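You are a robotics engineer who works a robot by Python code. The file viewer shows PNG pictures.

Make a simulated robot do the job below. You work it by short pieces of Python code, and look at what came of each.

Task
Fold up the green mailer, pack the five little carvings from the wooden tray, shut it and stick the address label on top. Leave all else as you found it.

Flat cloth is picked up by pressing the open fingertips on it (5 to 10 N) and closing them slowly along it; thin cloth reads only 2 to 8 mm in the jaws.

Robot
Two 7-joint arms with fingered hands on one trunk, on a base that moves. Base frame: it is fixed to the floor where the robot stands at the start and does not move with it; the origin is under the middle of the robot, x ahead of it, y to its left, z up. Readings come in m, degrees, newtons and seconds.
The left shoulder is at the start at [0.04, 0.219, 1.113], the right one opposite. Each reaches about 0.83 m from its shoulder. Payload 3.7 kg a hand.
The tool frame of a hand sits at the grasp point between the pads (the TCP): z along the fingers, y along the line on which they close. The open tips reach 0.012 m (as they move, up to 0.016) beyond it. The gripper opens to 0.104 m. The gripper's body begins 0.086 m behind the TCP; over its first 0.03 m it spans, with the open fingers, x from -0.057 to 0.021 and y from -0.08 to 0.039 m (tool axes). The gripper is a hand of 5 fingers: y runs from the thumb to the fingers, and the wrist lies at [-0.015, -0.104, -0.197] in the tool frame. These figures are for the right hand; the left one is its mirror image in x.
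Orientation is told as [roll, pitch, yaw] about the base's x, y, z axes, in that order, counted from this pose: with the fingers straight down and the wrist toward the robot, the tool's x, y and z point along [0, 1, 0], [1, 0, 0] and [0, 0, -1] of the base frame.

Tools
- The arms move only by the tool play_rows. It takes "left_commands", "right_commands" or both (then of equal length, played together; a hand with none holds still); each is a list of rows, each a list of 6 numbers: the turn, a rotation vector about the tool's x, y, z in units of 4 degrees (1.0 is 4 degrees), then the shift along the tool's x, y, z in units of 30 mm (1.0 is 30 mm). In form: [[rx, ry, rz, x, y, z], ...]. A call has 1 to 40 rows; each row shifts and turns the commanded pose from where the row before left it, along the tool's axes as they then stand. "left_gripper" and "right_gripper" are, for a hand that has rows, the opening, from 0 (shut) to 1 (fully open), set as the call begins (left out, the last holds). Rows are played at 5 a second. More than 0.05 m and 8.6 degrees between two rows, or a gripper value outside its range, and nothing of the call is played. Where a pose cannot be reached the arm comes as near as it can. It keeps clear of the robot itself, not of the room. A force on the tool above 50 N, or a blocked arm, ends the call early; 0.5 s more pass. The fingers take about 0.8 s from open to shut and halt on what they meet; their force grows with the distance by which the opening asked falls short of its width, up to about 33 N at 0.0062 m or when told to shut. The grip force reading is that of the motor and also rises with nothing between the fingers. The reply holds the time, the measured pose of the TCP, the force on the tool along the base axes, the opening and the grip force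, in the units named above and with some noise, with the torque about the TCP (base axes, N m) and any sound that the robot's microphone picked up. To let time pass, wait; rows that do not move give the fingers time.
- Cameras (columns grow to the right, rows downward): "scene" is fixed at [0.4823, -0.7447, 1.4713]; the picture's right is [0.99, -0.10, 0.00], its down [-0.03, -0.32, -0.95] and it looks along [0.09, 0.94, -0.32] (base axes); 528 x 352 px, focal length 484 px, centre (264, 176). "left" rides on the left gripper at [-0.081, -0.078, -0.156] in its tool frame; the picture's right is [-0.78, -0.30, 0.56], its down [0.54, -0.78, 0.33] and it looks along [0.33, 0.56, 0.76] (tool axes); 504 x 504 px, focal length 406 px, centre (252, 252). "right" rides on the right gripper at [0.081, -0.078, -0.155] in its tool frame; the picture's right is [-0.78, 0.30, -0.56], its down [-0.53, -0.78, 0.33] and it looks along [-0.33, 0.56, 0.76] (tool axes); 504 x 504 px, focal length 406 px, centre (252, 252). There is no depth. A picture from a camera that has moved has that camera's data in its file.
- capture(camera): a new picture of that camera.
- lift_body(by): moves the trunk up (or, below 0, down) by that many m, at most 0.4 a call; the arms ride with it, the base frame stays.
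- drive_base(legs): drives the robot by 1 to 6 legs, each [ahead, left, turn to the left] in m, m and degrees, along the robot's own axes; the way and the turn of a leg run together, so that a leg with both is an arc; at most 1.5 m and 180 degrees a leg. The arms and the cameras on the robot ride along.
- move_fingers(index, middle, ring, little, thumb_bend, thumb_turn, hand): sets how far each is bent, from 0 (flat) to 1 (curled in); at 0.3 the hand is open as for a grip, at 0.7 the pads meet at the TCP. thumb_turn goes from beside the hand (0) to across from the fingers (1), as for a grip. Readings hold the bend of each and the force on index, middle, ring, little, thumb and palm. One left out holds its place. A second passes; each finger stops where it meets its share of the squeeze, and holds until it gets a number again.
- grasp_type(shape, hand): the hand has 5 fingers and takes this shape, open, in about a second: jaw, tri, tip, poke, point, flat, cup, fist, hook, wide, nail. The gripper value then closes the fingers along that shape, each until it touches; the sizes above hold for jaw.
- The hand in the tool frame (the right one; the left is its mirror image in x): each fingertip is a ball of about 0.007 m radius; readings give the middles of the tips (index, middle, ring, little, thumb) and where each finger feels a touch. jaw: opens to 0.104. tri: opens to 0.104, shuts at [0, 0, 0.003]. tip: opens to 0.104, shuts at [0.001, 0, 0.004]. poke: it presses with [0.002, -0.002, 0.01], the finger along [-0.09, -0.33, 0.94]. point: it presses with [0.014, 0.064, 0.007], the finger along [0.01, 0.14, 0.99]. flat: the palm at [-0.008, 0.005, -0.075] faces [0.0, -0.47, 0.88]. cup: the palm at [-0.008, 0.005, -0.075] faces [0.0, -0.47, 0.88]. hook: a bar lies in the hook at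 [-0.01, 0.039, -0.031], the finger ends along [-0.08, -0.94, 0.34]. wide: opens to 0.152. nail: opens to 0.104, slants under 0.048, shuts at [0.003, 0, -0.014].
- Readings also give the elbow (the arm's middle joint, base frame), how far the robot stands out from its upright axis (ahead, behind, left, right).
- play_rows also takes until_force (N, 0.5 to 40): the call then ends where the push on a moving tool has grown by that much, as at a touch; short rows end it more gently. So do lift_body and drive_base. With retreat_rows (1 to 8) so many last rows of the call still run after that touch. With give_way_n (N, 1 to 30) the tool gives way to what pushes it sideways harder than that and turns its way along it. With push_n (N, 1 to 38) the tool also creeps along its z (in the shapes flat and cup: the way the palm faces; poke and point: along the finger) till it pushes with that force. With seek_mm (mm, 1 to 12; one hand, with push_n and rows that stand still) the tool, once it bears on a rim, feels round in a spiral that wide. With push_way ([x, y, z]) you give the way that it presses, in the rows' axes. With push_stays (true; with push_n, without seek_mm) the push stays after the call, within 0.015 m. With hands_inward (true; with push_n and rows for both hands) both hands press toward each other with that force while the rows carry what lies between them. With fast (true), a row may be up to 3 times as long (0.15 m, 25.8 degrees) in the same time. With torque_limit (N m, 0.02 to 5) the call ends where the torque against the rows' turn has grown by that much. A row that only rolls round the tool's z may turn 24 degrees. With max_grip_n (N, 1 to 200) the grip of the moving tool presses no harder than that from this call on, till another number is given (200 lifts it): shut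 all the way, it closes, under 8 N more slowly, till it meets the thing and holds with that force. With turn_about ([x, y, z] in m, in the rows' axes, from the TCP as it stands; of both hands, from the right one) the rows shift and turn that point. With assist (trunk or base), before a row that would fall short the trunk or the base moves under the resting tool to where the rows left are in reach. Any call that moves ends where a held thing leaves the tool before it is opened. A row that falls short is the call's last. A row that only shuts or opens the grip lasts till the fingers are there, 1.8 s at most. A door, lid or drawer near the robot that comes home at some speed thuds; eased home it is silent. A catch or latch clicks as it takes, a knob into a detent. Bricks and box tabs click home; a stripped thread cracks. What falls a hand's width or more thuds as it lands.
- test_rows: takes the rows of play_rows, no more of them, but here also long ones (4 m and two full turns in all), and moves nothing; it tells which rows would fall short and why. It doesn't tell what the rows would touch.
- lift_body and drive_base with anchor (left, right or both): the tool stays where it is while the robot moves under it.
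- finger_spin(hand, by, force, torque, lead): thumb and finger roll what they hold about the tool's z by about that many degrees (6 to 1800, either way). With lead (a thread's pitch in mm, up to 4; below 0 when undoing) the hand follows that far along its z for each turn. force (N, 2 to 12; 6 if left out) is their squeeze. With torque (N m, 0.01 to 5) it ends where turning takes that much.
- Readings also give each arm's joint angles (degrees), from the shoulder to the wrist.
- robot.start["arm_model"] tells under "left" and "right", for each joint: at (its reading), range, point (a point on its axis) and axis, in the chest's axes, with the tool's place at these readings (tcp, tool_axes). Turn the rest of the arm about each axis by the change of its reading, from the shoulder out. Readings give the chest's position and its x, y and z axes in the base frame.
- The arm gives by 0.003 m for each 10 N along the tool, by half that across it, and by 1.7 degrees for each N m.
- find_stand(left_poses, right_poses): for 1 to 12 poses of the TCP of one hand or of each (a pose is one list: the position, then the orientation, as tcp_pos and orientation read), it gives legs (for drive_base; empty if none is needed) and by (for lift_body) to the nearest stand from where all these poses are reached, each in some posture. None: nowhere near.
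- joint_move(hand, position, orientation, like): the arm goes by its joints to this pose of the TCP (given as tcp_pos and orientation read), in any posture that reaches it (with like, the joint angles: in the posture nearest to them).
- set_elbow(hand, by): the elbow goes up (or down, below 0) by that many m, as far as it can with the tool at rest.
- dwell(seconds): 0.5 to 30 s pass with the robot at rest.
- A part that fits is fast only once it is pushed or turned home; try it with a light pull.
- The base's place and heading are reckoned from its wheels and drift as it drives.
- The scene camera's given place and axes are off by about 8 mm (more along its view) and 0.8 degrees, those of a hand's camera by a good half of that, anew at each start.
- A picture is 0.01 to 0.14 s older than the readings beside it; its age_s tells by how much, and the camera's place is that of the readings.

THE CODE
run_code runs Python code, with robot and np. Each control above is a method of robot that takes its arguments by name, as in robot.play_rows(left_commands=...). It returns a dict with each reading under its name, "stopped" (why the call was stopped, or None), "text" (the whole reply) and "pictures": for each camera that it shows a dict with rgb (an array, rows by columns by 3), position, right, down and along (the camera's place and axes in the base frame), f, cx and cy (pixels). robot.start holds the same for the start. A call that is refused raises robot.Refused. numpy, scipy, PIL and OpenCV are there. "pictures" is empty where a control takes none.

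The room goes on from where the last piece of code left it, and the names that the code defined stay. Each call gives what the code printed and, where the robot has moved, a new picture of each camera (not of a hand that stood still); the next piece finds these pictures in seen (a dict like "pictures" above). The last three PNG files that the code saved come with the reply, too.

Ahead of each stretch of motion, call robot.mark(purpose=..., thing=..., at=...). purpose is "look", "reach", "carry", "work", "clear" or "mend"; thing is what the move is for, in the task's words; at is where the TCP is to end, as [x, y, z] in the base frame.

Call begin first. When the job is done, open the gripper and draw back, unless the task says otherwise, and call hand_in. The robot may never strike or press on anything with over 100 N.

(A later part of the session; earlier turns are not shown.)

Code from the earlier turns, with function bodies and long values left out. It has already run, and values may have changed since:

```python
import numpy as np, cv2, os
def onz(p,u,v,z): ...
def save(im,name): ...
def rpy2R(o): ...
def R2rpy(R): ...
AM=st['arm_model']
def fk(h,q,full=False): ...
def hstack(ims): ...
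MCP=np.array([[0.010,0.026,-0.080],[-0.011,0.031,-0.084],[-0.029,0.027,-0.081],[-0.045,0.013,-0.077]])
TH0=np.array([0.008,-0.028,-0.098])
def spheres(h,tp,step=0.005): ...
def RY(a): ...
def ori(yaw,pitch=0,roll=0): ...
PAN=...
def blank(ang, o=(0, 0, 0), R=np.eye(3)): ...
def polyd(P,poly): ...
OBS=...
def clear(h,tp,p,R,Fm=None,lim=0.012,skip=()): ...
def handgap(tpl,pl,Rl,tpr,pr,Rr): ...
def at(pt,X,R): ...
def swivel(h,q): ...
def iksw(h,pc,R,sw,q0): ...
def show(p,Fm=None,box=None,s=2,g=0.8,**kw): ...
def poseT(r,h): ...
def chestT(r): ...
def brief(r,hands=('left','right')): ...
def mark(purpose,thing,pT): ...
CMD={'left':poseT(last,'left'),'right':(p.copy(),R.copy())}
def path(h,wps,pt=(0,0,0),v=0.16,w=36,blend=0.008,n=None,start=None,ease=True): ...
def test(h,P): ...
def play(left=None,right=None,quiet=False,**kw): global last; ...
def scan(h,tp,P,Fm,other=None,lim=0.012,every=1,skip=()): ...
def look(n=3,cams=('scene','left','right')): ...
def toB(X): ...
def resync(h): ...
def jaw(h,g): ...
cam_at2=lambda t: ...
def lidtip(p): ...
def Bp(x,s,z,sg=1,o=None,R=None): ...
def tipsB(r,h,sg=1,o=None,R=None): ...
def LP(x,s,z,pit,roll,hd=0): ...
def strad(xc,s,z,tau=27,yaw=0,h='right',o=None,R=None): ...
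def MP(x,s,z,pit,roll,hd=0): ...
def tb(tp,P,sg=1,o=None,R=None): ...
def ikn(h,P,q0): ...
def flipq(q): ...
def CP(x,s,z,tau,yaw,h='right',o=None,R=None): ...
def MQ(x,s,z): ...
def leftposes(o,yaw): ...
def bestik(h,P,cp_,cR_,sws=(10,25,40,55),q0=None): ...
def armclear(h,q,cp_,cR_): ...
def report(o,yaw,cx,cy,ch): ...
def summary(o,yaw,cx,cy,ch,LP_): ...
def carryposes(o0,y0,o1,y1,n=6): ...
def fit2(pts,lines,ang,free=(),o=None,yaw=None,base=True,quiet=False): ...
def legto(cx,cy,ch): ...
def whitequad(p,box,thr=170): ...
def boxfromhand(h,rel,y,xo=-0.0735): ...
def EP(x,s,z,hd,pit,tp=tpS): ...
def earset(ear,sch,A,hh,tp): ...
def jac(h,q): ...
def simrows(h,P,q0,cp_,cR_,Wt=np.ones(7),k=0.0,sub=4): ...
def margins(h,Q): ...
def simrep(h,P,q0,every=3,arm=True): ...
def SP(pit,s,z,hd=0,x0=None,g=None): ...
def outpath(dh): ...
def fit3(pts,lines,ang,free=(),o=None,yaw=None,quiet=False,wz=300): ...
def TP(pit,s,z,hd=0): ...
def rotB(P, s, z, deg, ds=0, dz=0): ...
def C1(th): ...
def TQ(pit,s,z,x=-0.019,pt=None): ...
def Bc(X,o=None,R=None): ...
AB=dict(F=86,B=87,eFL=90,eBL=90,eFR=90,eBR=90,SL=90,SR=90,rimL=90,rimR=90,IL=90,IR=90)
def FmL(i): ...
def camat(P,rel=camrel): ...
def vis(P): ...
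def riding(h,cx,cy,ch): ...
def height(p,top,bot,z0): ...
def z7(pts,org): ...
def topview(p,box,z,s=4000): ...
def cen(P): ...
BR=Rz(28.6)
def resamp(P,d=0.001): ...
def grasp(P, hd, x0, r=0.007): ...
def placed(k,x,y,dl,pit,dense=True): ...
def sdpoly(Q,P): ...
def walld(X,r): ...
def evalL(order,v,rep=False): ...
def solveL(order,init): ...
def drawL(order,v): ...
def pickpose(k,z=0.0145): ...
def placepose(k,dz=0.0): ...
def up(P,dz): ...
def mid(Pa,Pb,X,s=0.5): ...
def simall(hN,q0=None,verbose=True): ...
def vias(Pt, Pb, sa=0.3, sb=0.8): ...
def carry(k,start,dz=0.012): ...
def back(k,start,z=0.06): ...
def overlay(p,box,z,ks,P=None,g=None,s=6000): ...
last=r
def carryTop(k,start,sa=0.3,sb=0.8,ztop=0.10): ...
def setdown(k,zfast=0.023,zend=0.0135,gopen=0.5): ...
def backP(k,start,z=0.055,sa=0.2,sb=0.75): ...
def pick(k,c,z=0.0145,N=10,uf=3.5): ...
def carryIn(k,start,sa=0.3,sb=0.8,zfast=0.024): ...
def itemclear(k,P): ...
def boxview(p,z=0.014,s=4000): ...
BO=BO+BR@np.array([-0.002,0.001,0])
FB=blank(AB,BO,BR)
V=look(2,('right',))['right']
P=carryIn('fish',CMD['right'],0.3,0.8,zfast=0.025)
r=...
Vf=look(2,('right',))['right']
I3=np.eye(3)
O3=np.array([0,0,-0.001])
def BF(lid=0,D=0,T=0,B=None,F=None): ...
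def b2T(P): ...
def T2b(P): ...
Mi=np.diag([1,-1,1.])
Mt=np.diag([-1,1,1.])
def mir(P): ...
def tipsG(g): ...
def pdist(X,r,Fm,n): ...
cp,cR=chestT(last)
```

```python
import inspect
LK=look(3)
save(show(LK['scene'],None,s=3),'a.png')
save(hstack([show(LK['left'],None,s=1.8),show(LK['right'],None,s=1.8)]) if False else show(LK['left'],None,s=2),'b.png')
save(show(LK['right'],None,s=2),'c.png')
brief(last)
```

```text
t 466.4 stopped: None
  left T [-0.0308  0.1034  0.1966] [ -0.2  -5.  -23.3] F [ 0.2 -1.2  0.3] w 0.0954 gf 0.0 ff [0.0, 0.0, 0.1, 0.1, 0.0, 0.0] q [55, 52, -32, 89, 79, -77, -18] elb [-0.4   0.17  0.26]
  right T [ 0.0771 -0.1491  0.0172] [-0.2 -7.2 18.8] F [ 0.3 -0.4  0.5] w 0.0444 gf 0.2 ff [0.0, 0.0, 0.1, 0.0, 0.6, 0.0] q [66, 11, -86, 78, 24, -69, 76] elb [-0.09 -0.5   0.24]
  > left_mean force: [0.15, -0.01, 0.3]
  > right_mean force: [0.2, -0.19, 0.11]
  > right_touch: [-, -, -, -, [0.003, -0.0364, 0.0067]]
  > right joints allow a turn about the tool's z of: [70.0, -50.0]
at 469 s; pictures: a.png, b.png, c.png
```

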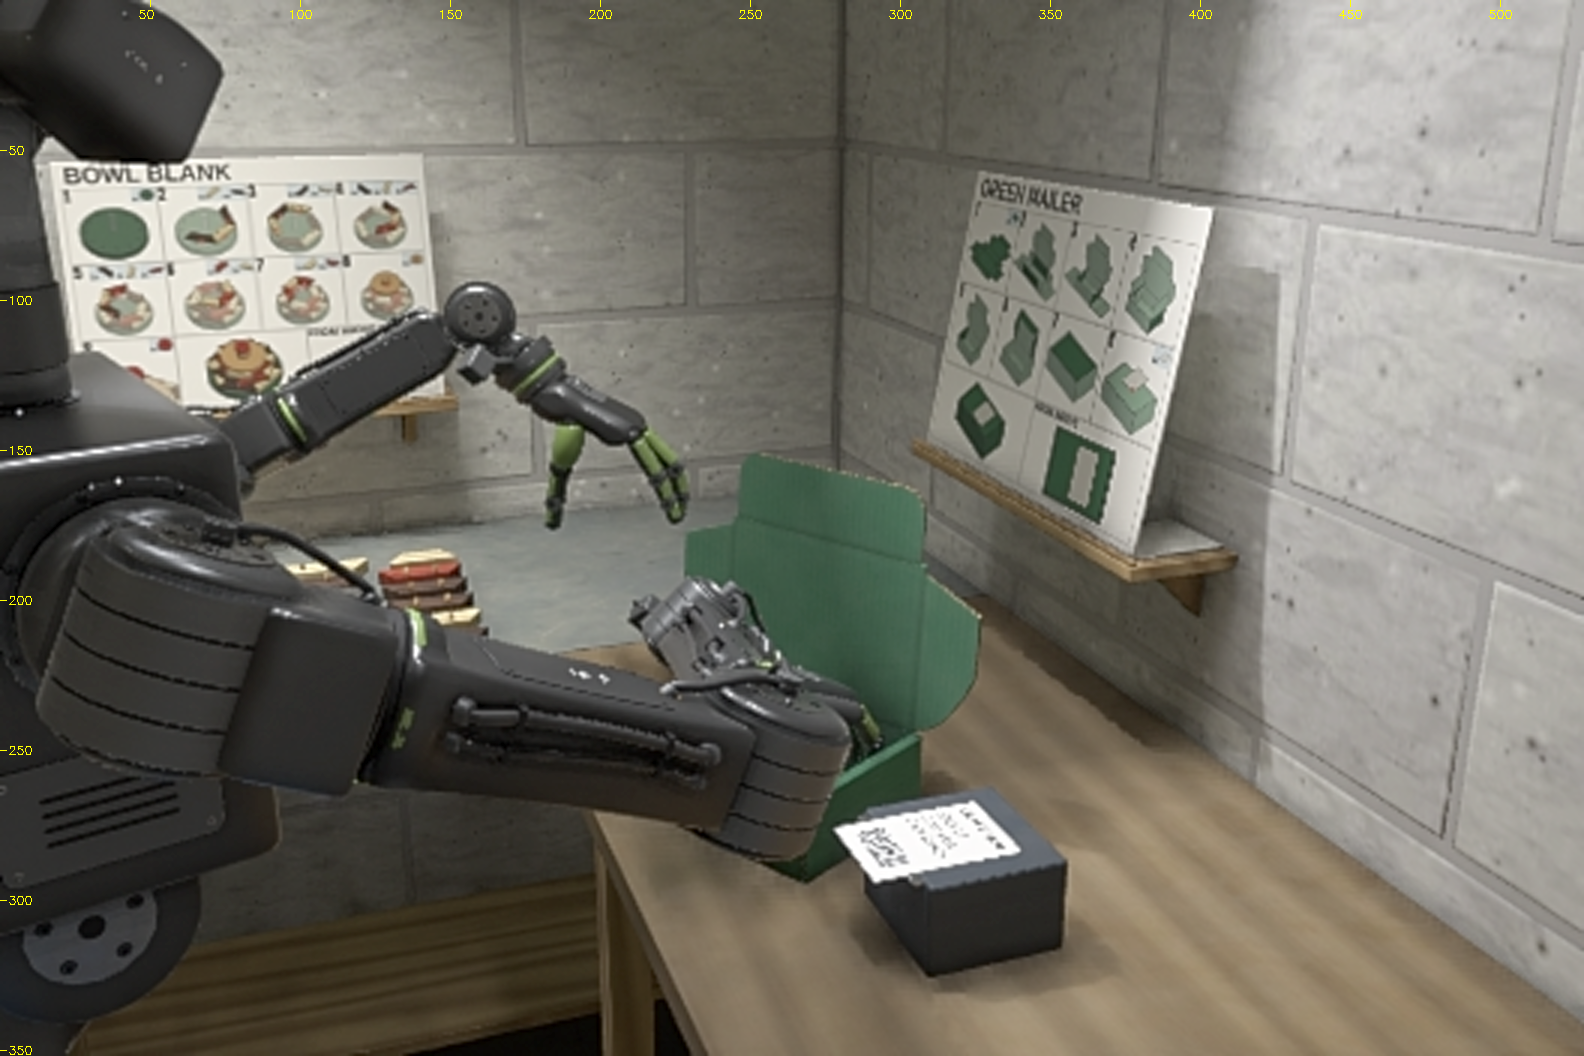

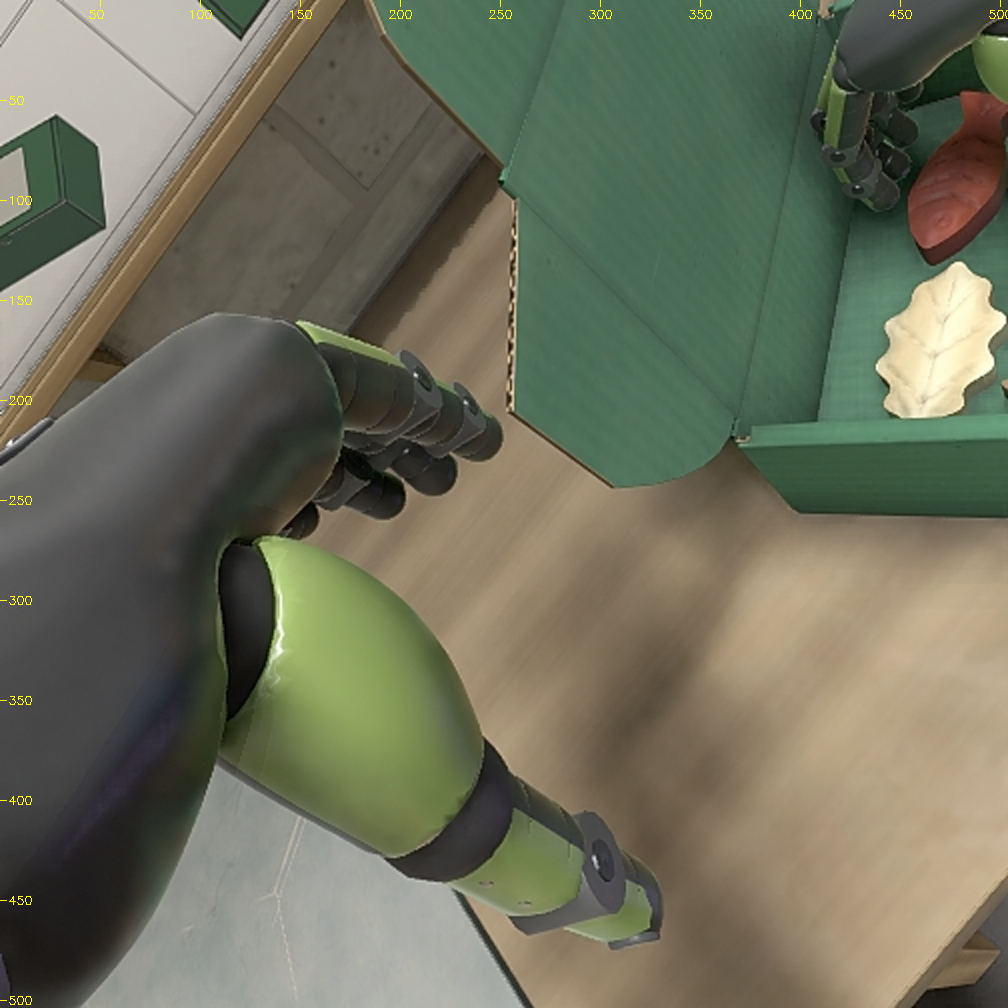

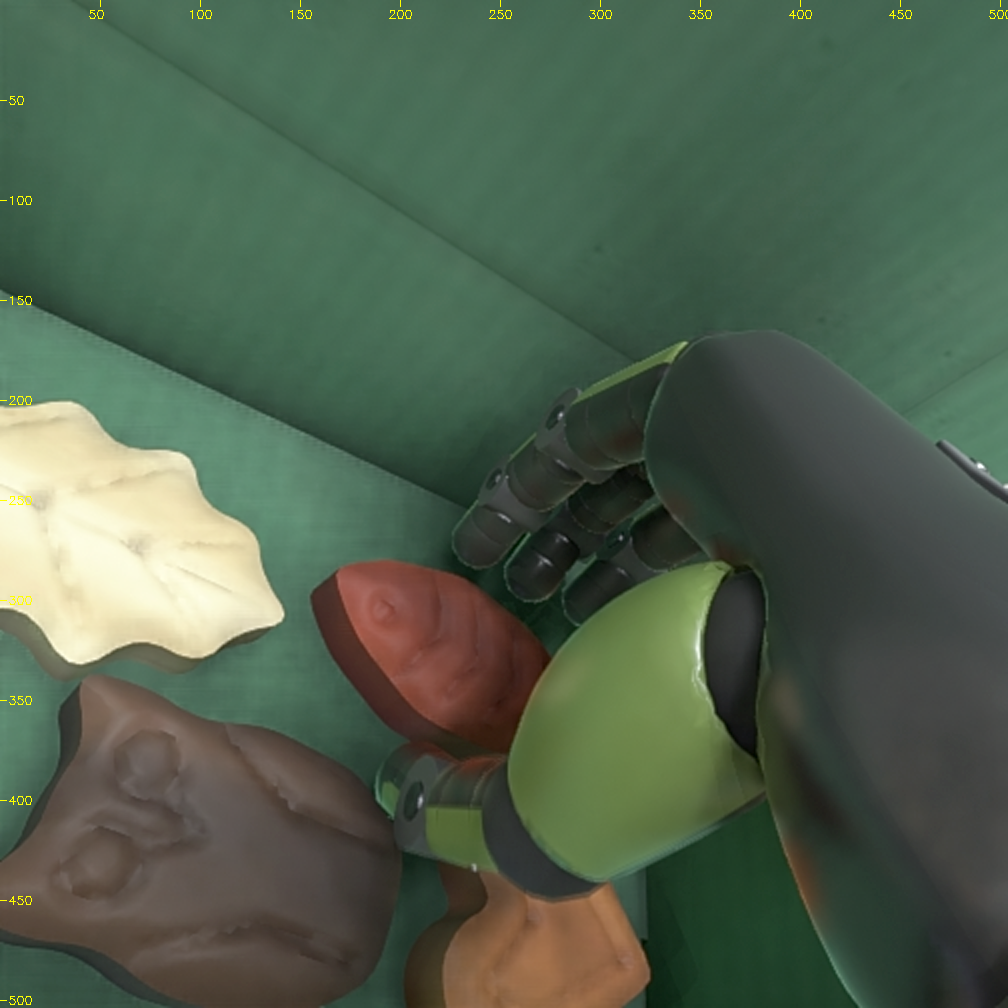

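```python
FB=blank(AB,BO,BR)
save(show(LK['scene'],FB,box=(200,130,380,310),s=6),'a.png')
save(show(LK['left'],FB,box=(170,0,504,280),s=4),'b.png')
for uv in [(325,487),(322,478),(300,445)]:
    X=onz(LK['right'],uv,0.018) ; print(uv,T2b((X,np.eye(3)))[0])
for uv in [(323,460),(323,500)]:
    X=onz(LK['right'],uv,0.0) ; print('floor edge',uv,T2b((X,np.eye(3)))[0])
print(AM['right']['range'],AM['left']['range'])
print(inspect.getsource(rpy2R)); print(OBS)
print(np.array(last['right_fingertips']))
```

```text
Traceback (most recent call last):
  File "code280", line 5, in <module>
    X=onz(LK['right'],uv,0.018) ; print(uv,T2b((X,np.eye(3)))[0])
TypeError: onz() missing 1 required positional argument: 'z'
at 469 s; pictures: a.png, b.png
```

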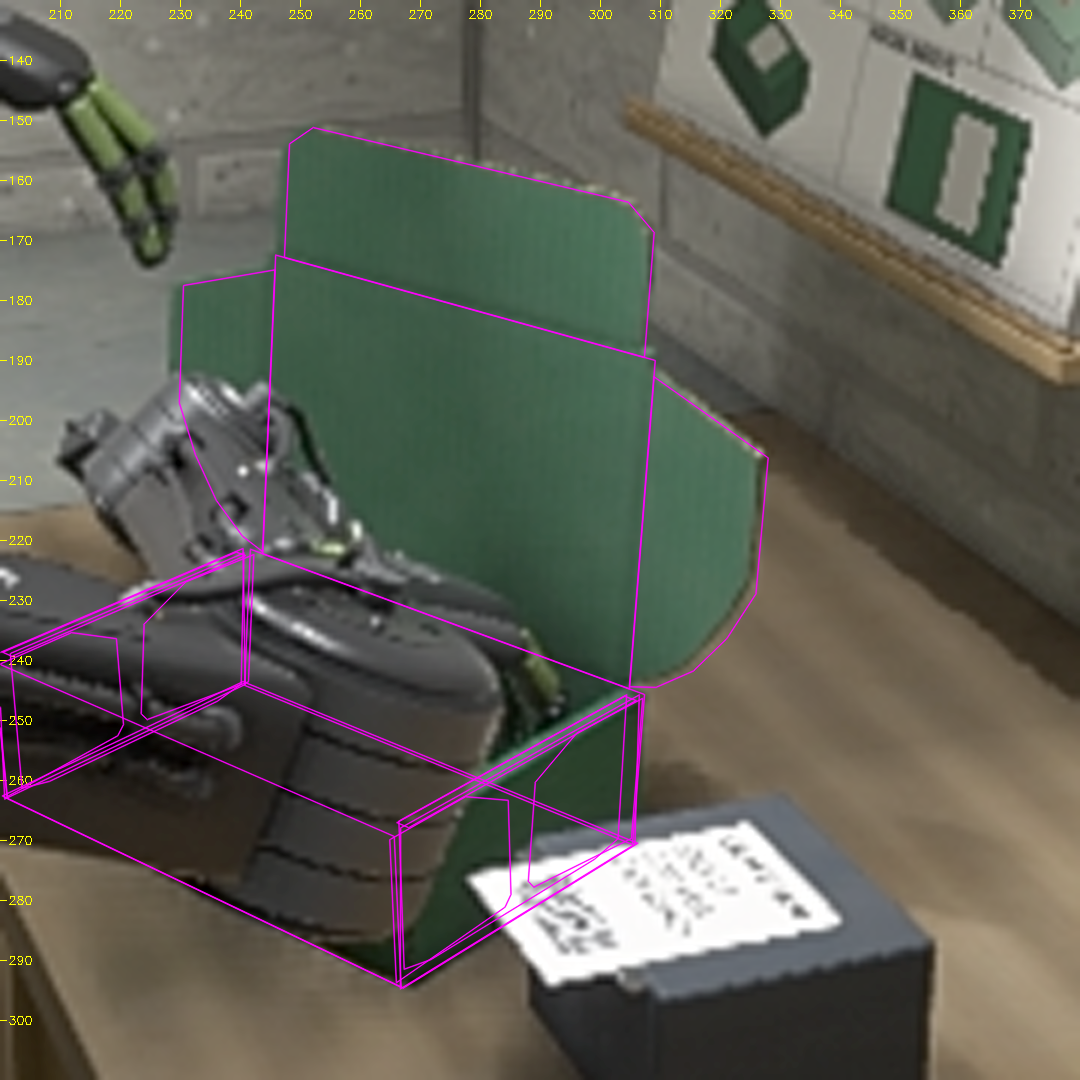

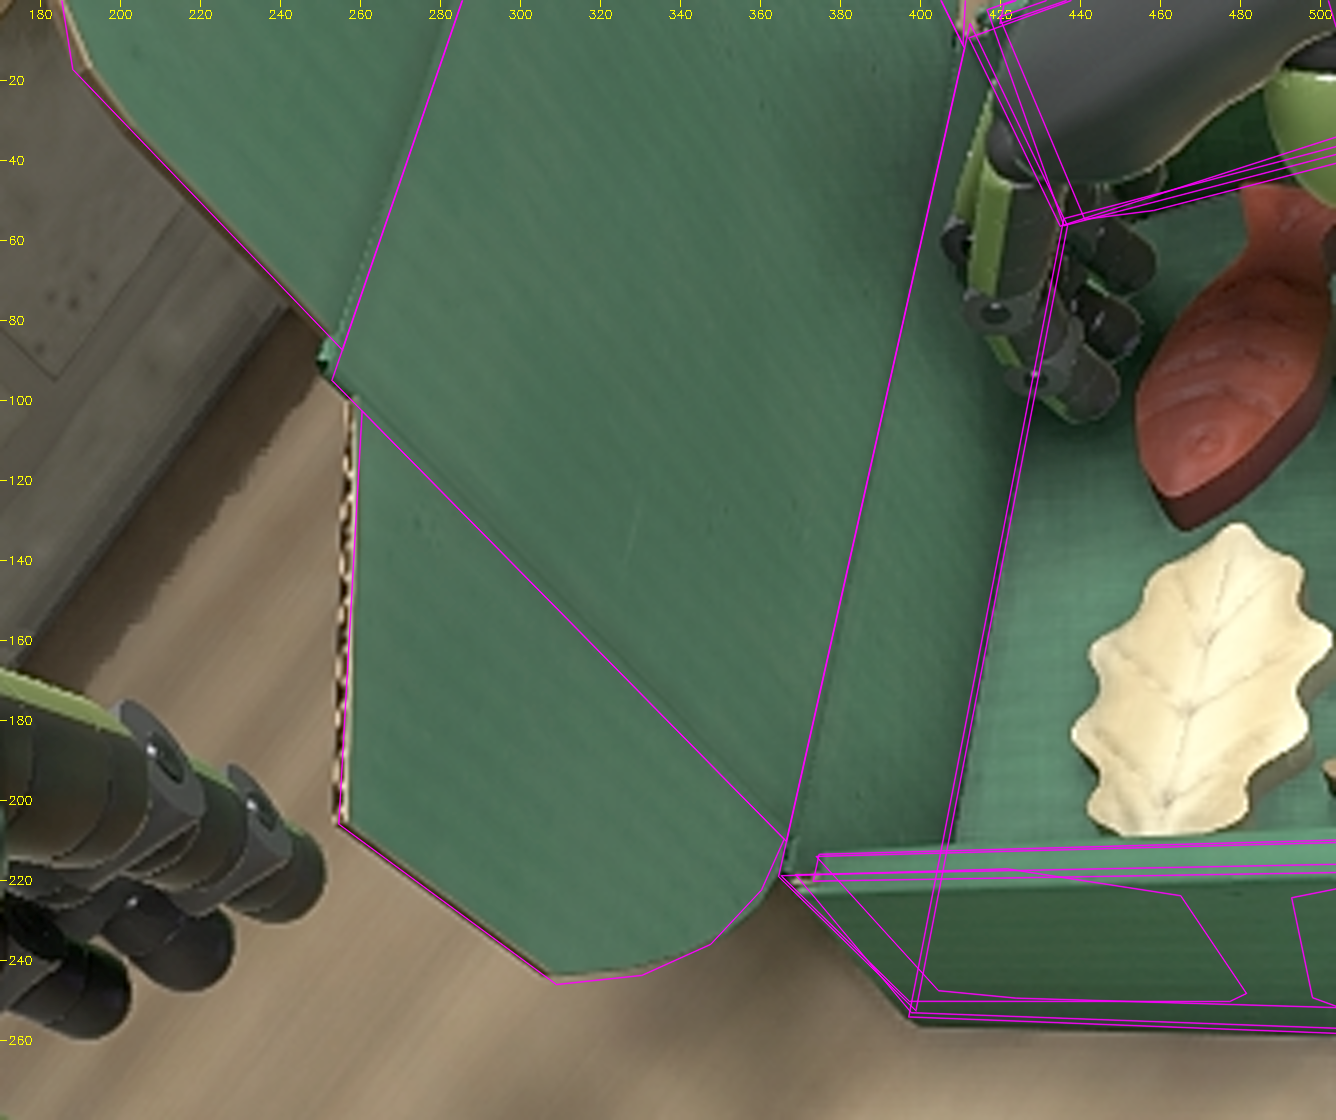

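```python
for uv in [(325,487),(322,478),(300,445)]:
    X=onz(LK['right'],*uv,0.018) ; print(uv,T2b((X,np.eye(3)))[0])
for uv in [(323,460),(323,500)]:
    X=onz(LK['right'],*uv,0.0) ; print('floor edge',uv,T2b((X,np.eye(3)))[0])
for uv in [(481,46),(495,47)]:
    X=onz(LK['left'],*uv,0.018) ; print('fish tail',uv,T2b((X,np.eye(3)))[0])
print(AM['right']['range'],AM['left']['range'])
print(OBS)
print(np.array(last['right_fingertips']))
save(show(LK['right'],FB,box=(180,380,420,504),s=5),'b.png')
```

```text
(325, 487) [-0.0315 -0.0949  0.018 ]
(322, 478) [-0.0283 -0.0931  0.018 ]
(300, 445) [-0.0175 -0.0801  0.018 ]
floor edge (323, 460) [-0.0171 -0.1116  0.    ]
floor edge (323, 500) [-0.0343 -0.1114  0.    ]
fish tail (481, 46) [ 0.0272 -0.0937  0.018 ]
fish tail (495, 47) [ 0.015  -0.0879  0.018 ]
[[-66.0, 170.0], [-23.0, 147.0], [-147.0, 147.0], [2.0, 144.0], [-164.0, 164.0], [-115.0, 115.0], [-172.0, 172.0]] [[-66.0, 170.0], [-23.0, 147.0], [-147.0, 147.0], [2.0, 144.0], [-164.0, 164.0], [-115.0, 115.0], [-172.0, 172.0]]
{'table': ((-0.105, -0.93, -0.035), (0.44, 0.258, -0.002)), 'bench': ((-1.5, 0.26, -0.045), (0.44, 0.9, -0.001)), 'disp': ((0.063, -0.412, 0), (0.175, -0.29, 0.074)), 'label': ((0.029, -0.392, 0.07), (0.148, -0.31, 0.076)), 'shelf': ((0.33, -0.22, 0.16), (0.45, 0.27, 0.56)), 'wall': ((0.44, -1, -1), (0.6, 1, 1)), 'parts': ((-0.6, 0.28, 0), (-0.125, 0.7, 0.035))}
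[[ 0.0057  0.0301  0.0034]
 [-0.0109  0.0291  0.0043]
 [-0.0267  0.0306 -0.0008]
 [-0.0426  0.0309 -0.0126]
 [ 0.0002 -0.0295  0.0031]]
at 469 s; pictures: b.png
```

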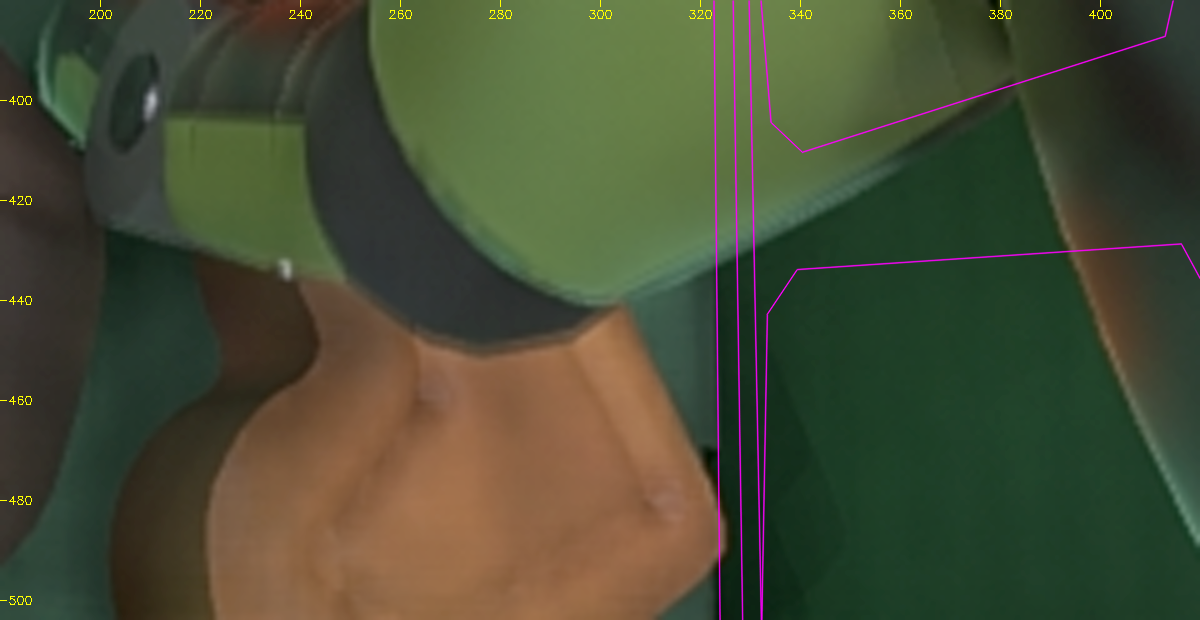

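```python
resync('left'); resync('right'); cp,cR=chestT(last)
F0=BF(); Rp,t=F0['T']; Cc=t+Rp@np.array([0.29,0,0]); print('crease',Cc, 'top',t+Rp@np.array([0.353,0,0]))
def tuckP(al,s=0.043,y=0.008,off=0.0):
    a=np.radians(al); return np.array([Cc[0]-s*np.sin(a)+off*np.cos(a),y,Cc[2]+s*np.cos(a)+off*np.sin(a)])
PT=np.array([0,0,0.0035])
def kp(al,th,**k): return b2T(at(PT,tuckP(al,**k),ori(0,th)))
R0b=T2b(CMD['right']); print(R0b[0],R2rpy(R0b[1]))
K0=kp(-4.5,0)
A1=up(CMD['right'],0.09)
A2=b2T(at(PT,[0.035,-0.01,0.27],ori(-3,-12)))
A3=b2T(at(PT,[0.05,0.0,0.302],ori(0,-10)))
A4=b2T(at(PT,[0.098,0.008,0.302],ori(0,-2)))
PA=path('right',[A1,A2,A3,A4,K0],pt=PT,v=0.17,blend=0.015)
print(len(PA)); scan('right',tipsG(0.42),PA,FB,lim=0.012)
Q=simrep('right',PA,last['right_joint angles'])
PB=path('right',[kp(2,-22),kp(16,-37),kp(30,-49),kp(45,-58),kp(60,-64),kp(75,-65),kp(90,-65),kp(105,-65),kp(120,-65)],pt=PT,start=K0,v=0.06,w=25)
print(len(PB)); Q2=simrep('right',PB,Q[-1],every=2)
print(test('right',PA[:20]))
```

```text
crease [0.0928 0.     0.2123] top [0.0977 0.     0.2751]
[ 0.027  -0.041   0.0172] [-0.2    -7.2    -9.7553]
15
   row 0 table:thumb 5 base:thumb 3 B:middle 6 lid:middle 6 
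   row 1 B:middle 7 lid:middle 7 
   row 2 B:middle 9 lid:middle 8 
   row 3 lid:middle 11 
   0 [66, 11, -86, 78, 24, -69, 76] m 34 err 3 ('label', 100, array([-0.09, -0.5 ,  0.23]))
   3 [71, 12, -82, 83, 29, -76, 73] m 35 err 0 ('label', 146, array([-0.08, -0.5 ,  0.26]))
   6 [79, 11, -78, 86, 36, -82, 68] m 33 err 0 ('label', 202, array([-0.06, -0.49,  0.31]))
   9 [88, 9, -73, 85, 42, -84, 62] m 31 err 0 ('label', 247, array([-0.06, -0.48,  0.36]))
   12 [95, -8, -68, 45, 54, -78, 39] m 15 err 0 ('shelf', 247, array([-0.09, -0.39,  0.4 ]))
   14 [92, -8, -70, 45, 54, -77, 39] m 15 err 0 ('shelf', 242, array([-0.09, -0.39,  0.38]))
20
   0 [92, -8, -70, 45, 54, -77, 39] m 15 err 0 ('shelf', 242, array([-0.09, -0.39,  0.38]))
   2 [91, -4, -71, 55, 50, -75, 45] m 19 err 0 ('shelf', 258, array([-0.08, -0.41,  0.37]))
   4 [88, 2, -74, 69, 41, -73, 55] m 25 err 0 ('label', 243, array([-0.07, -0.44,  0.36]))
   6 [85, 6, -77, 79, 29, -71, 64] m 29 err 0 ('label', 230, array([-0.07, -0.46,  0.34]))
   8 [82, 9, -79, 87, 16, -70, 72] m 32 err 0 ('label', 214, array([-0.06, -0.48,  0.32]))
   10 [78, 11, -82, 93, 1, -70, 80] m 34 err 0 ('label', 195, array([-0.07, -0.49,  0.3 ]))
   12 [74, 12, -86, 96, -14, -71, 87] m 35 err 0 ('label', 174, array([-0.07, -0.5 ,  0.28]))
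   14 [70, 13, -90, 96, -31, -72, 95] m 36 err 0 ('label', 151, array([-0.08, -0.5 ,  0.25]))
   16 [67, 13, -92, 95, -37, -73, 99] m 36 err 0 ('label', 136, array([-0.08, -0.51,  0.24]))
   18 [65, 12, -93, 92, -40, -72, 102] m 35 err 0 ('label', 124, array([-0.09, -0.5 ,  0.23]))
   19 [65, 12, -93, 91, -40, -72, 102] m 35 err 0 ('label', 122, array([-0.09, -0.5 ,  0.23]))
every row is in reach
at 471 s; pictures: scene
```

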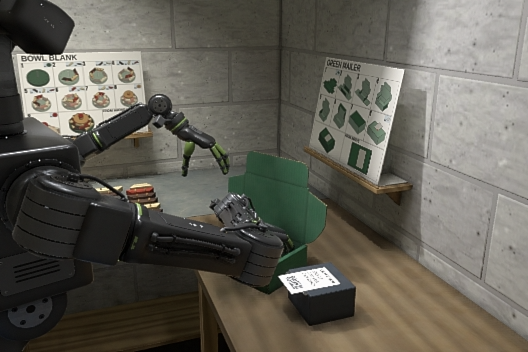

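```python
Rp,t=F0['lid']; HG=t+Rp@np.array([0.145,0,0]); print('hinge',HG)
def L2b(P,Lam): Q=RY(Lam-90); return (HG+Q@P[0],Q@P[1])
def fd(phi): a=np.radians(phi); return np.array([-np.sin(a),-np.cos(a),0]),np.array([np.cos(a),-np.sin(a),0])
def fpt(phi,w,u,off=0): d,n=fd(phi); return np.array([0,-0.1075,u])+w*d+off*n
def both(Pb): return b2T(mir(Pb)),b2T(Pb)
def pinchF(phi,lag=0,w=0.026,u=0.108,rho=45,back=0,Lam=94.5):
    R=ori(-phi-lag,0,rho); P=at(PT,fpt(phi,w,u),R); return L2b((P[0]-back*R[:,2],R),Lam)
def pushF(phi,psi,g,w=0.036,u=0.105,rho=45,Lam=94.5,k=0,pit=None):
    # finger k's tip on the flap's outer face; the hand's turn about the hinge axis is pit (default: with the lid)
    X=L2b((fpt(phi,w,u,0.008),I3),Lam)[0]; R=RY(Lam-90 if pit is None else pit)@ori(psi,0,rho)
    return at(tipsG(g)[k],X,R)
def minphi(Pb,tp,Lam):
    sp,nm=spheres('right',tp); X=Pb[0]+sp[:,:3]@Pb[1].T; m=nm!='thumb'; res=None
    for phi in range(139,-1,-1):
        Fm=BF(lid=94.5-Lam,D=phi); d,Lc=pdist(X[m],sp[m,3],Fm,'DR')
        if d.min()<0: i=d.argmin(); return phi,str(nm[m][i]),np.round([Lc[i,0]-0.145,-Lc[i,1]-0.1075],3)
def rep(Pb,g,Lam=94.5,D=None,T=60,lim=0.015):
    tp=tipsG(g); mp=minphi(Pb,tp,Lam); D=mp[0] if D is None else D
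    a=dict(AB); a.update(lid=94.5-Lam,DL=D,DR=D,T=T); Fm=blank(a,BO,BR); L_,R_=both(Pb)
    sp,nm=spheres('right',tp); X=Pb[0]+sp[:,:3]@Pb[1].T; m=nm=='thumb'
    dth=pdist(X[m],sp[m,3],BF(lid=94.5-Lam,D=D),'DR')[0].min()
    print(mp,'thumb-flap %.0f'%(dth*1000),'|',clear('right',tp,*R_,Fm,lim,('DR',)),'| gap',handgap(tp*[-1,1,1],*L_,tp,*R_)[0])
for ph in (0,20,40,55): rep(pinchF(ph),0.02,D=ph)
print()
for ph,ps in ((55,-50),(70,-40),(85,-25),(100,-10),(110,0)): rep(pushF(ph,ps,0.6),0.6)
print()
for Lam,pit in ((94.5,4.5),(80,-3),(65,-10),(50,-15),(40,-18),(33,-20)): rep(pushF(96,0,0.6,Lam=Lam,pit=pit),0.6,Lam)
```

```text
hinge [0.0814 0.     0.0678]
None thumb-flap 1 | lid:index 15 | gap 244
(19, 'middle', array([0.1  , 0.034])) thumb-flap 1 | lid:index 15 | gap 243
(39, 'middle', array([0.1  , 0.034])) thumb-flap 1 | lid:index 15 | gap 192
(54, 'middle', array([0.1  , 0.034])) thumb-flap 1 | lid:index 15 | gap 128

(55, 'index', array([0.105, 0.036])) thumb-flap 53 |  | gap 118
(70, 'index', array([0.105, 0.036])) thumb-flap 46 |  | gap 148
(85, 'index', array([0.105, 0.036])) thumb-flap 43 |  | gap 166
(100, 'index', array([0.105, 0.036])) thumb-flap 48 |  | gap 186
(110, 'index', array([0.105, 0.036])) thumb-flap 54 |  | gap 191

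(95, 'index', array([0.105, 0.036])) thumb-flap 49 |  | gap 209
(95, 'index', array([0.105, 0.036])) thumb-flap 48 |  | gap 209
(95, 'index', array([0.105, 0.036])) thumb-flap 47 |  | gap 209
(95, 'index', array([0.105, 0.036])) thumb-flap 46 |  | gap 209
(95, 'index', array([0.105, 0.036])) thumb-flap 46 | F:thumb 11 eFR:thumb 12 SR:thumb 13 | gap 209
(96, 'index', array([0.105, 0.036])) thumb-flap 46 | disp:little 5 label:little 13 F:thumb 10 eFR:thumb 10 SR:middle 7 rimR:middle 7 IR:middle 10 | gap 209
at 471 s; pictures: none, as the robot has not moved
```

```python
KF=[pinchF(0,back=0.055),pinchF(0),pinchF(20),pinchF(40),pinchF(55)]+[pushF(ph,ps,0.6) for ph,ps in ((55,-50),(70,-40),(85,-25),(100,-10),(110,0))]+[pushF(96,0,0.6,Lam=Lam,pit=pit) for Lam,pit in ((94.5,4.5),(80,-3),(65,-10),(50,-15),(38,-18))]
KL=[both(k)[0] for k in KF]; KR=[both(k)[1] for k in KF]
Lb=T2b(CMD['left'])
Lm=b2T((np.array([0.065,0.235,0.21]),ori(-26,0,-20)))
PL=path('left',[Lm,KL[0]],v=0.12,w=30); print(len(PL)); scan('left',lambda_ if False else tipsG(0.9)*[-1,1,1],PL,FB,lim=0.02)
QL=simrep('left',PL,last['left_joint angles'],every=4)
print('left'); QL2=simrep('left',KL,QL[-1],every=1)
print('right'); mid1=b2T((np.array([0.03,-0.03,0.25]),ori(0,-45,15))); mid2=b2T((np.array([0.07,-0.15,0.26]),ori(0,-15,35)))
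QR2=simrep('right',[PB[-1],mid1,mid2]+KR,Q2[-1],every=1)
```

```text
15
   row 0 DL:index 17 
   row 1 DL:index 18 
   row 2 DL:index 20 
   0 [55, 52, -32, 89, 79, -77, -18] m 38 err 2 ('parts', 195, array([-0.4 ,  0.16,  0.26]))
   4 [56, 51, -31, 86, 79, -78, -3] m 37 err 0 ('parts', 197, array([-0.4 ,  0.16,  0.26]))
   8 [56, 50, -30, 84, 78, -76, 18] m 39 err 0 ('parts', 194, array([-0.39,  0.16,  0.26]))
   12 [51, 47, -27, 86, 74, -68, 41] m 47 err 0 ('parts', 181, array([-0.39,  0.15,  0.24]))
   14 [50, 46, -26, 87, 72, -66, 47] m 49 err 0 ('parts', 178, array([-0.39,  0.15,  0.23]))
left
   0 [50, 46, -26, 87, 72, -66, 47] m 49 err 0 ('parts', 178, array([-0.39,  0.15,  0.23]))
   1 [47, 42, -29, 88, 66, -62, 51] m 53 err 0 ('parts', 171, array([-0.38,  0.13,  0.21]))
   2 [43, 42, -31, 103, 40, -69, 84] m 41 err 0 ('parts', 164, array([-0.39,  0.13,  0.2 ]))
   3 [44, 35, -35, 110, 19, -87, 105] m 28 err 0 ('parts', 172, array([-0.36,  0.1 ,  0.18]))
   4 [47, 28, -40, 109, 6, -102, 116] m 13 err 0 ('parts', 192, array([-0.33,  0.07,  0.18]))
   5 [44, 29, -40, 116, 7, -102, 116] m 13 err 0 ('parts', 185, array([-0.34,  0.08,  0.17]))
   6 [41, 34, -38, 119, 15, -94, 110] m 21 err 0 ('parts', 171, array([-0.37,  0.1 ,  0.17]))
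   7 [39, 41, -33, 119, 29, -80, 99] m 25 err 0 ('parts', 158, array([-0.4 ,  0.12,  0.18]))
   8 [38, 47, -31, 114, 47, -67, 82] m 30 err 0 ('parts', 156, array([-0.42,  0.14,  0.2 ]))
   9 [40, 48, -31, 108, 60, -61, 67] m 36 err 0 ('parts', 159, array([-0.42,  0.14,  0.2 ]))
   10 [39, 49, -30, 108, 61, -61, 66] m 36 err 0 ('parts', 159, array([-0.43,  0.15,  0.21]))
   11 [29, 53, -28, 117, 52, -52, 69] m 27 err 0 ('parts', 150, array([-0.46,  0.15,  0.2 ]))
   12 [18, 54, -26, 123, 39, -44, 72] m 21 err 0 ('parts', 144, array([-0.5 ,  0.14,  0.18]))
   13 [8, 52, -23, 125, 28, -37, 73] m 19 err 0 ('parts', 142, array([-0.53,  0.13,  0.17]))
   14 [2, 49, -22, 124, 21, -32, 73] m 20 err 0 ('parts', 145, array([-0.54,  0.11,  0.15]))
   14 [2, 49, -22, 124, 21, -32, 73] m 20 err 0 ('parts', 145, array([-0.54,  0.11,  0.15]))
right
   0 [65, 12, -93, 91, -40, -72, 102] m 35 err 0 ('label', 122, array([-0.09, -0.5 ,  0.23]))
   1 [77, 29, -85, 108, -1, -56, 93] m 36 err 0 ('label', 193, array([-0.07, -0.59,  0.3 ]))
   2 [100, 38, -102, 79, 111, -24, 25] m 45 err 7 ('shelf', 235, array([-0.07, -0.64,  0.4 ]))
   3 [90, 26, -92, 46, 130, -50, 10] m 34 err 0 ('shelf', 180, array([-0.06, -0.57,  0.36]))
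   4 [87, 25, -94, 52, 128, -42, 14] m 36 err 0 ('shelf', 170, array([-0.06, -0.57,  0.34]))
   5 [107, 26, -129, 76, 104, -13, 73] m 18 err 0 ('label', 185, array([-0.07, -0.58,  0.44]))
   6 [130, 5, -146, 100, 163, 25, 32] m 1 err 187 ('label', 232, array([-0.13, -0.48,  0.55]))
   7 [146, -17, -146, 115, 163, 29, 70] m 1 err 320 ('label', 282, array([-0.23, -0.39,  0.6 ]))
   8 [148, -20, -146, 117, 163, 25, 83] m 1 err 296 ('label', 286, array([-0.24, -0.37,  0.6 ]))
   9 [142, -6, -146, 113, 163, 24, 66] m 1 err 246 ('label', 274, array([-0.19, -0.44,  0.6 ]))
   10 [129, 13, -146, 101, 163, 14, 42] m 1 err 122 ('label', 230, array([-0.12, -0.52,  0.55]))
   11 [116, 28, -140, 90, 149, -5, 28] m 7 err 0 ('label', 182, array([-0.08, -0.59,  0.47]))
   12 [105, 33, -124, 82, 146, -20, 16] m 18 err 0 ('label', 180, array([-0.07, -0.61,  0.42]))
   13 [104, 34, -123, 81, 146, -21, 15] m 18 err 0 ('label', 180, array([-0.07, -0.62,  0.42]))
   14 [103, 40, -125, 92, 142, -9, 11] m 22 err 0 ('label', 153, array([-0.08, -0.65,  0.41]))
   15 [98, 45, -124, 99, 138, 2, 6] m 23 err 0 ('label', 120, array([-0.09, -0.67,  0.39]))
   16 [90, 48, -119, 103, 131, 8, 2] m 28 err 0 ('label', 92, array([-0.09, -0.69,  0.35]))
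   17 [81, 50, -113, 103, 124, 10, 2] m 34 err 0 ('label', 72, array([-0.1 , -0.7 ,  0.32]))
   17 [81, 50, -113, 103, 124, 10, 2] m 34 err 0 ('label', 72, array([-0.1 , -0.7 ,  0.32]))
at 471 s; pictures: none, as the robot has not moved
```

```python
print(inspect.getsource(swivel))
print('swivel now',swivel('right',np.array(last['right_joint angles'])),swivel('left',np.array(last['left_joint angles'])))
for sw in (0,15,30,45):
    q,c,mg=iksw('right',cR.T@(KR[0][0]-cp),cR.T@KR[0][1],sw,np.array([50,40,-30,80,-70,-60,-40.]))
    print('sw',sw,np.round(q),c,mg)
    Qs=simrows('right',KR,q,cp,cR); 
    for i in (0,1,4,5,9,12,14): print('    ',i,np.round(Qs[i]).astype(int).tolist(),round(margins('right',Qs)[i]),armclear('right',Qs[i],cp,cR))
```

```text
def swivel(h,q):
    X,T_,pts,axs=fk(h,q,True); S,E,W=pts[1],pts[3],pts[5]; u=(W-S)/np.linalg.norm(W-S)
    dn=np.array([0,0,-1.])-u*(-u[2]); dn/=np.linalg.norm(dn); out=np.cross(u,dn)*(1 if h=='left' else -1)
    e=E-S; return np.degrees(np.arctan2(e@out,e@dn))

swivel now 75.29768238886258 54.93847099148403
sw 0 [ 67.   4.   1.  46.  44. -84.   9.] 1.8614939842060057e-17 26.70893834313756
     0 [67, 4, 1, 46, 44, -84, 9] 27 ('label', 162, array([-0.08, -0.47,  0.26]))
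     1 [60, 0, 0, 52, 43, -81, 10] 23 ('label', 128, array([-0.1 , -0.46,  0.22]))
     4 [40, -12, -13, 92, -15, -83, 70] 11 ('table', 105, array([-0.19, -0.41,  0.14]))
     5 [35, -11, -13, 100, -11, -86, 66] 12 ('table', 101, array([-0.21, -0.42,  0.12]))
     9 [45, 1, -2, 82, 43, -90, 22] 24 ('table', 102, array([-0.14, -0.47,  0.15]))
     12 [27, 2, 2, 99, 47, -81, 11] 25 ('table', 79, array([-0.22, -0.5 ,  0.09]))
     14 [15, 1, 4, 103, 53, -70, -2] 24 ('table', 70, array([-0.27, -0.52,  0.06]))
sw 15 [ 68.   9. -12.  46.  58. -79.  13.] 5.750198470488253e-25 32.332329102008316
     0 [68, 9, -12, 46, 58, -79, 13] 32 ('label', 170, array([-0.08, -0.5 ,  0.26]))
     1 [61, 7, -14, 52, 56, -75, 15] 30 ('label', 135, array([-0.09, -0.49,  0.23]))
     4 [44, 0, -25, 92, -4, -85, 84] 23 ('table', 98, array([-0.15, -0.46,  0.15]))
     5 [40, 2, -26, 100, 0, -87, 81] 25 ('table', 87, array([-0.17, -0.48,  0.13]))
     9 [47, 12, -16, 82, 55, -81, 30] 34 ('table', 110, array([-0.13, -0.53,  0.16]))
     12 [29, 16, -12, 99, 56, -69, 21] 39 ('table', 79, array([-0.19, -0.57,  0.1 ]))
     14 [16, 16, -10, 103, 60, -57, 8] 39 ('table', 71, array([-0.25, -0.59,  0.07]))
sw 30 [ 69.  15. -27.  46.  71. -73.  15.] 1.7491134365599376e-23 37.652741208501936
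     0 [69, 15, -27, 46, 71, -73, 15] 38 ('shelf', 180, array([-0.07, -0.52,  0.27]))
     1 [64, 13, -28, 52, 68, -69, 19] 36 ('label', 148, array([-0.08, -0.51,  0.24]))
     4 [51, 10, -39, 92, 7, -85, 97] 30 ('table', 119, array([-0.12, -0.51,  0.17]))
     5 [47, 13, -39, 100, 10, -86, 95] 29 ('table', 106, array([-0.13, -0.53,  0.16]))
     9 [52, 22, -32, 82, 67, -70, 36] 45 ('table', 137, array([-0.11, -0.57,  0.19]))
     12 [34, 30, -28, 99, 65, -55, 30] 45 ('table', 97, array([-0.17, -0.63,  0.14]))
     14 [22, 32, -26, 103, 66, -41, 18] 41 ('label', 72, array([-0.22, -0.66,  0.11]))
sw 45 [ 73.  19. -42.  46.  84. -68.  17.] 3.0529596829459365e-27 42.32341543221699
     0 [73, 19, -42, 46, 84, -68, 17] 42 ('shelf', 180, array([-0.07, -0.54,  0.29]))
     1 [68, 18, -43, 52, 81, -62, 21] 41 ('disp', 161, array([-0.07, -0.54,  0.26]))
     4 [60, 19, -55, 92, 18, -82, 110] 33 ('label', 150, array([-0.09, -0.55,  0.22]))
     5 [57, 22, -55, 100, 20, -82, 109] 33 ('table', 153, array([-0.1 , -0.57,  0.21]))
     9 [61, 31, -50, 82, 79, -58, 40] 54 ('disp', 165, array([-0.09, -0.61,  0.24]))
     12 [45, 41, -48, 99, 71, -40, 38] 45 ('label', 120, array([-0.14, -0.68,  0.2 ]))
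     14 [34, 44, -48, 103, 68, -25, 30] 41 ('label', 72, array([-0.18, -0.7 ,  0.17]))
at 471 s; pictures: none, as the robot has not moved
```

```python
resync('left'); resync('right')
A1=up(CMD['right'],0.085)
A2=b2T(at(PT,[0.036,-0.012,0.255],ori(-3,-12)))
A3=b2T(at(PT,[0.048,0.0,0.303],ori(0,-10)))
A4=b2T(at(PT,[0.097,0.008,0.303],ori(0,-2)))
Pall=path('right',[A1,A2,A3,A4,K0],pt=PT,n=200,blend=0.012,ease=False)
# speed profile: quick rise, slower over the edge
s=np.r_[0,np.cumsum(np.linalg.norm(np.diff([p for p,_ in Pall],axis=0),axis=1))]; L=s[-1]
v=np.interp(s,[0,0.03,0.08,L-0.16,L-0.10,L-0.02,L],[0.05,0.10,0.17,0.17,0.09,0.07,0.04]); tt=np.r_[0,np.cumsum(np.diff(s)/v[1:])]
N=int(np.ceil(tt[-1]/0.2)); PA=[Pall[int(np.searchsorted(tt,x))] for x in np.linspace(0,tt[-1]-1e-9,N+1)]; PA[0]=Pall[0]; PA[-1]=K0
print(N,L); scan('right',tipsG(0.42),PA,FB,lim=0.012)
PL=path('left',[Lm,KL[0]],n=N)
mark('reach','tuck flap of the green mailer',K0[0])
r=play(left=PL,right=PA,left_gripper=0.42)
```

```text
18 0.3803297104334147
   row 0 table:thumb 5 base:thumb 3 B:middle 6 lid:middle 6 
   row 1 B:middle 7 lid:middle 7 
   row 2 B:middle 8 lid:middle 8 
   row 3 lid:middle 10 
t 476.1 stopped: None
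  left T [0.0323 0.0716 0.2177] [-44.8   4.2  28.6] F [0.  0.4 0.9] w 0.0434 gf 0.1 ff [0.1, 0.0, 0.2, 0.0, 0.0, 0.0] q [50, 46, -26, 88, 71, -67, 48] elb [-0.39  0.14  0.23]
  right T [ 0.1151 -0.0745  0.2592] [ 0.2  0.2 28.8] F [ 0.4  0.7 -0.2] w 0.0445 gf 0.0 ff [0.0, 0.0, 0.1, 0.1, 0.1, 0.1] q [98, -5, -84, 47, 67, -71, 43] elb [-0.09 -0.4   0.41]
  > left joints allow a turn about the tool's z of: [90.0, -110.0]
  > right joints allow a turn about the tool's z of: [30.0, -50.0]
  off plan left [ 0.5 -0.4  1. ] 0.4
  off plan right [ 0.7 -1.4  0.5] 0.4
at 476 s; pictures: scene, right, left
```

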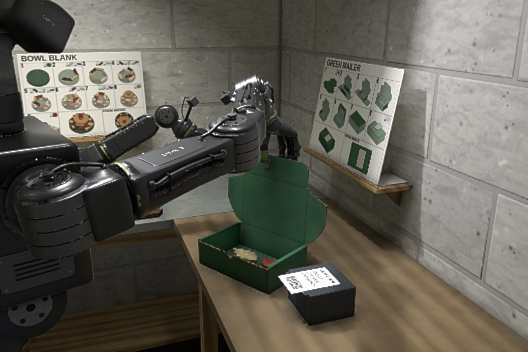

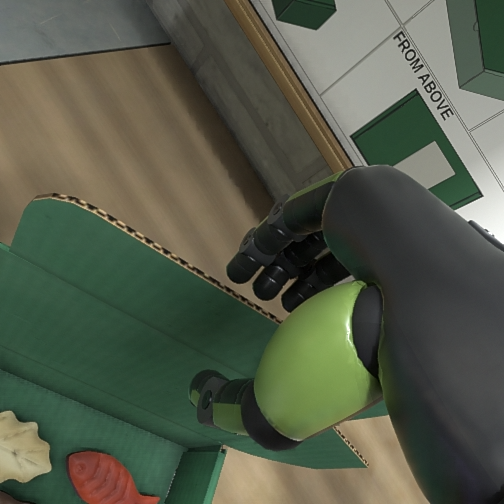

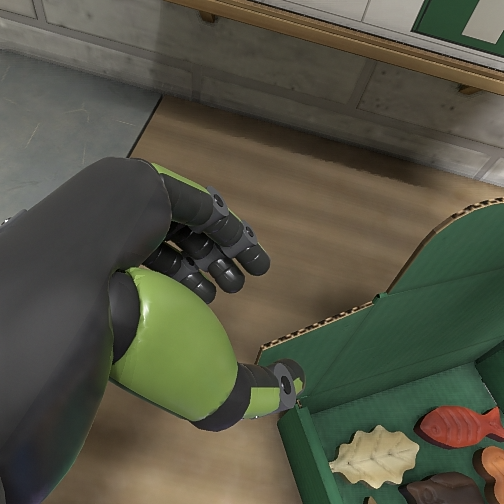

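```python
LK=look(2)
save(hstack([show(LK['right'],FB,s=1.9),show(LK['left'],FB,s=1.9)]) if False else show(LK['right'],FB,s=2),'a.png')
save(show(LK['left'],FB,s=2),'b.png')
save(show(LK['scene'],FB,box=(180,110,380,310),s=5),'c.png')
```

```text
at 476 s; pictures: a.png, b.png, c.png
```

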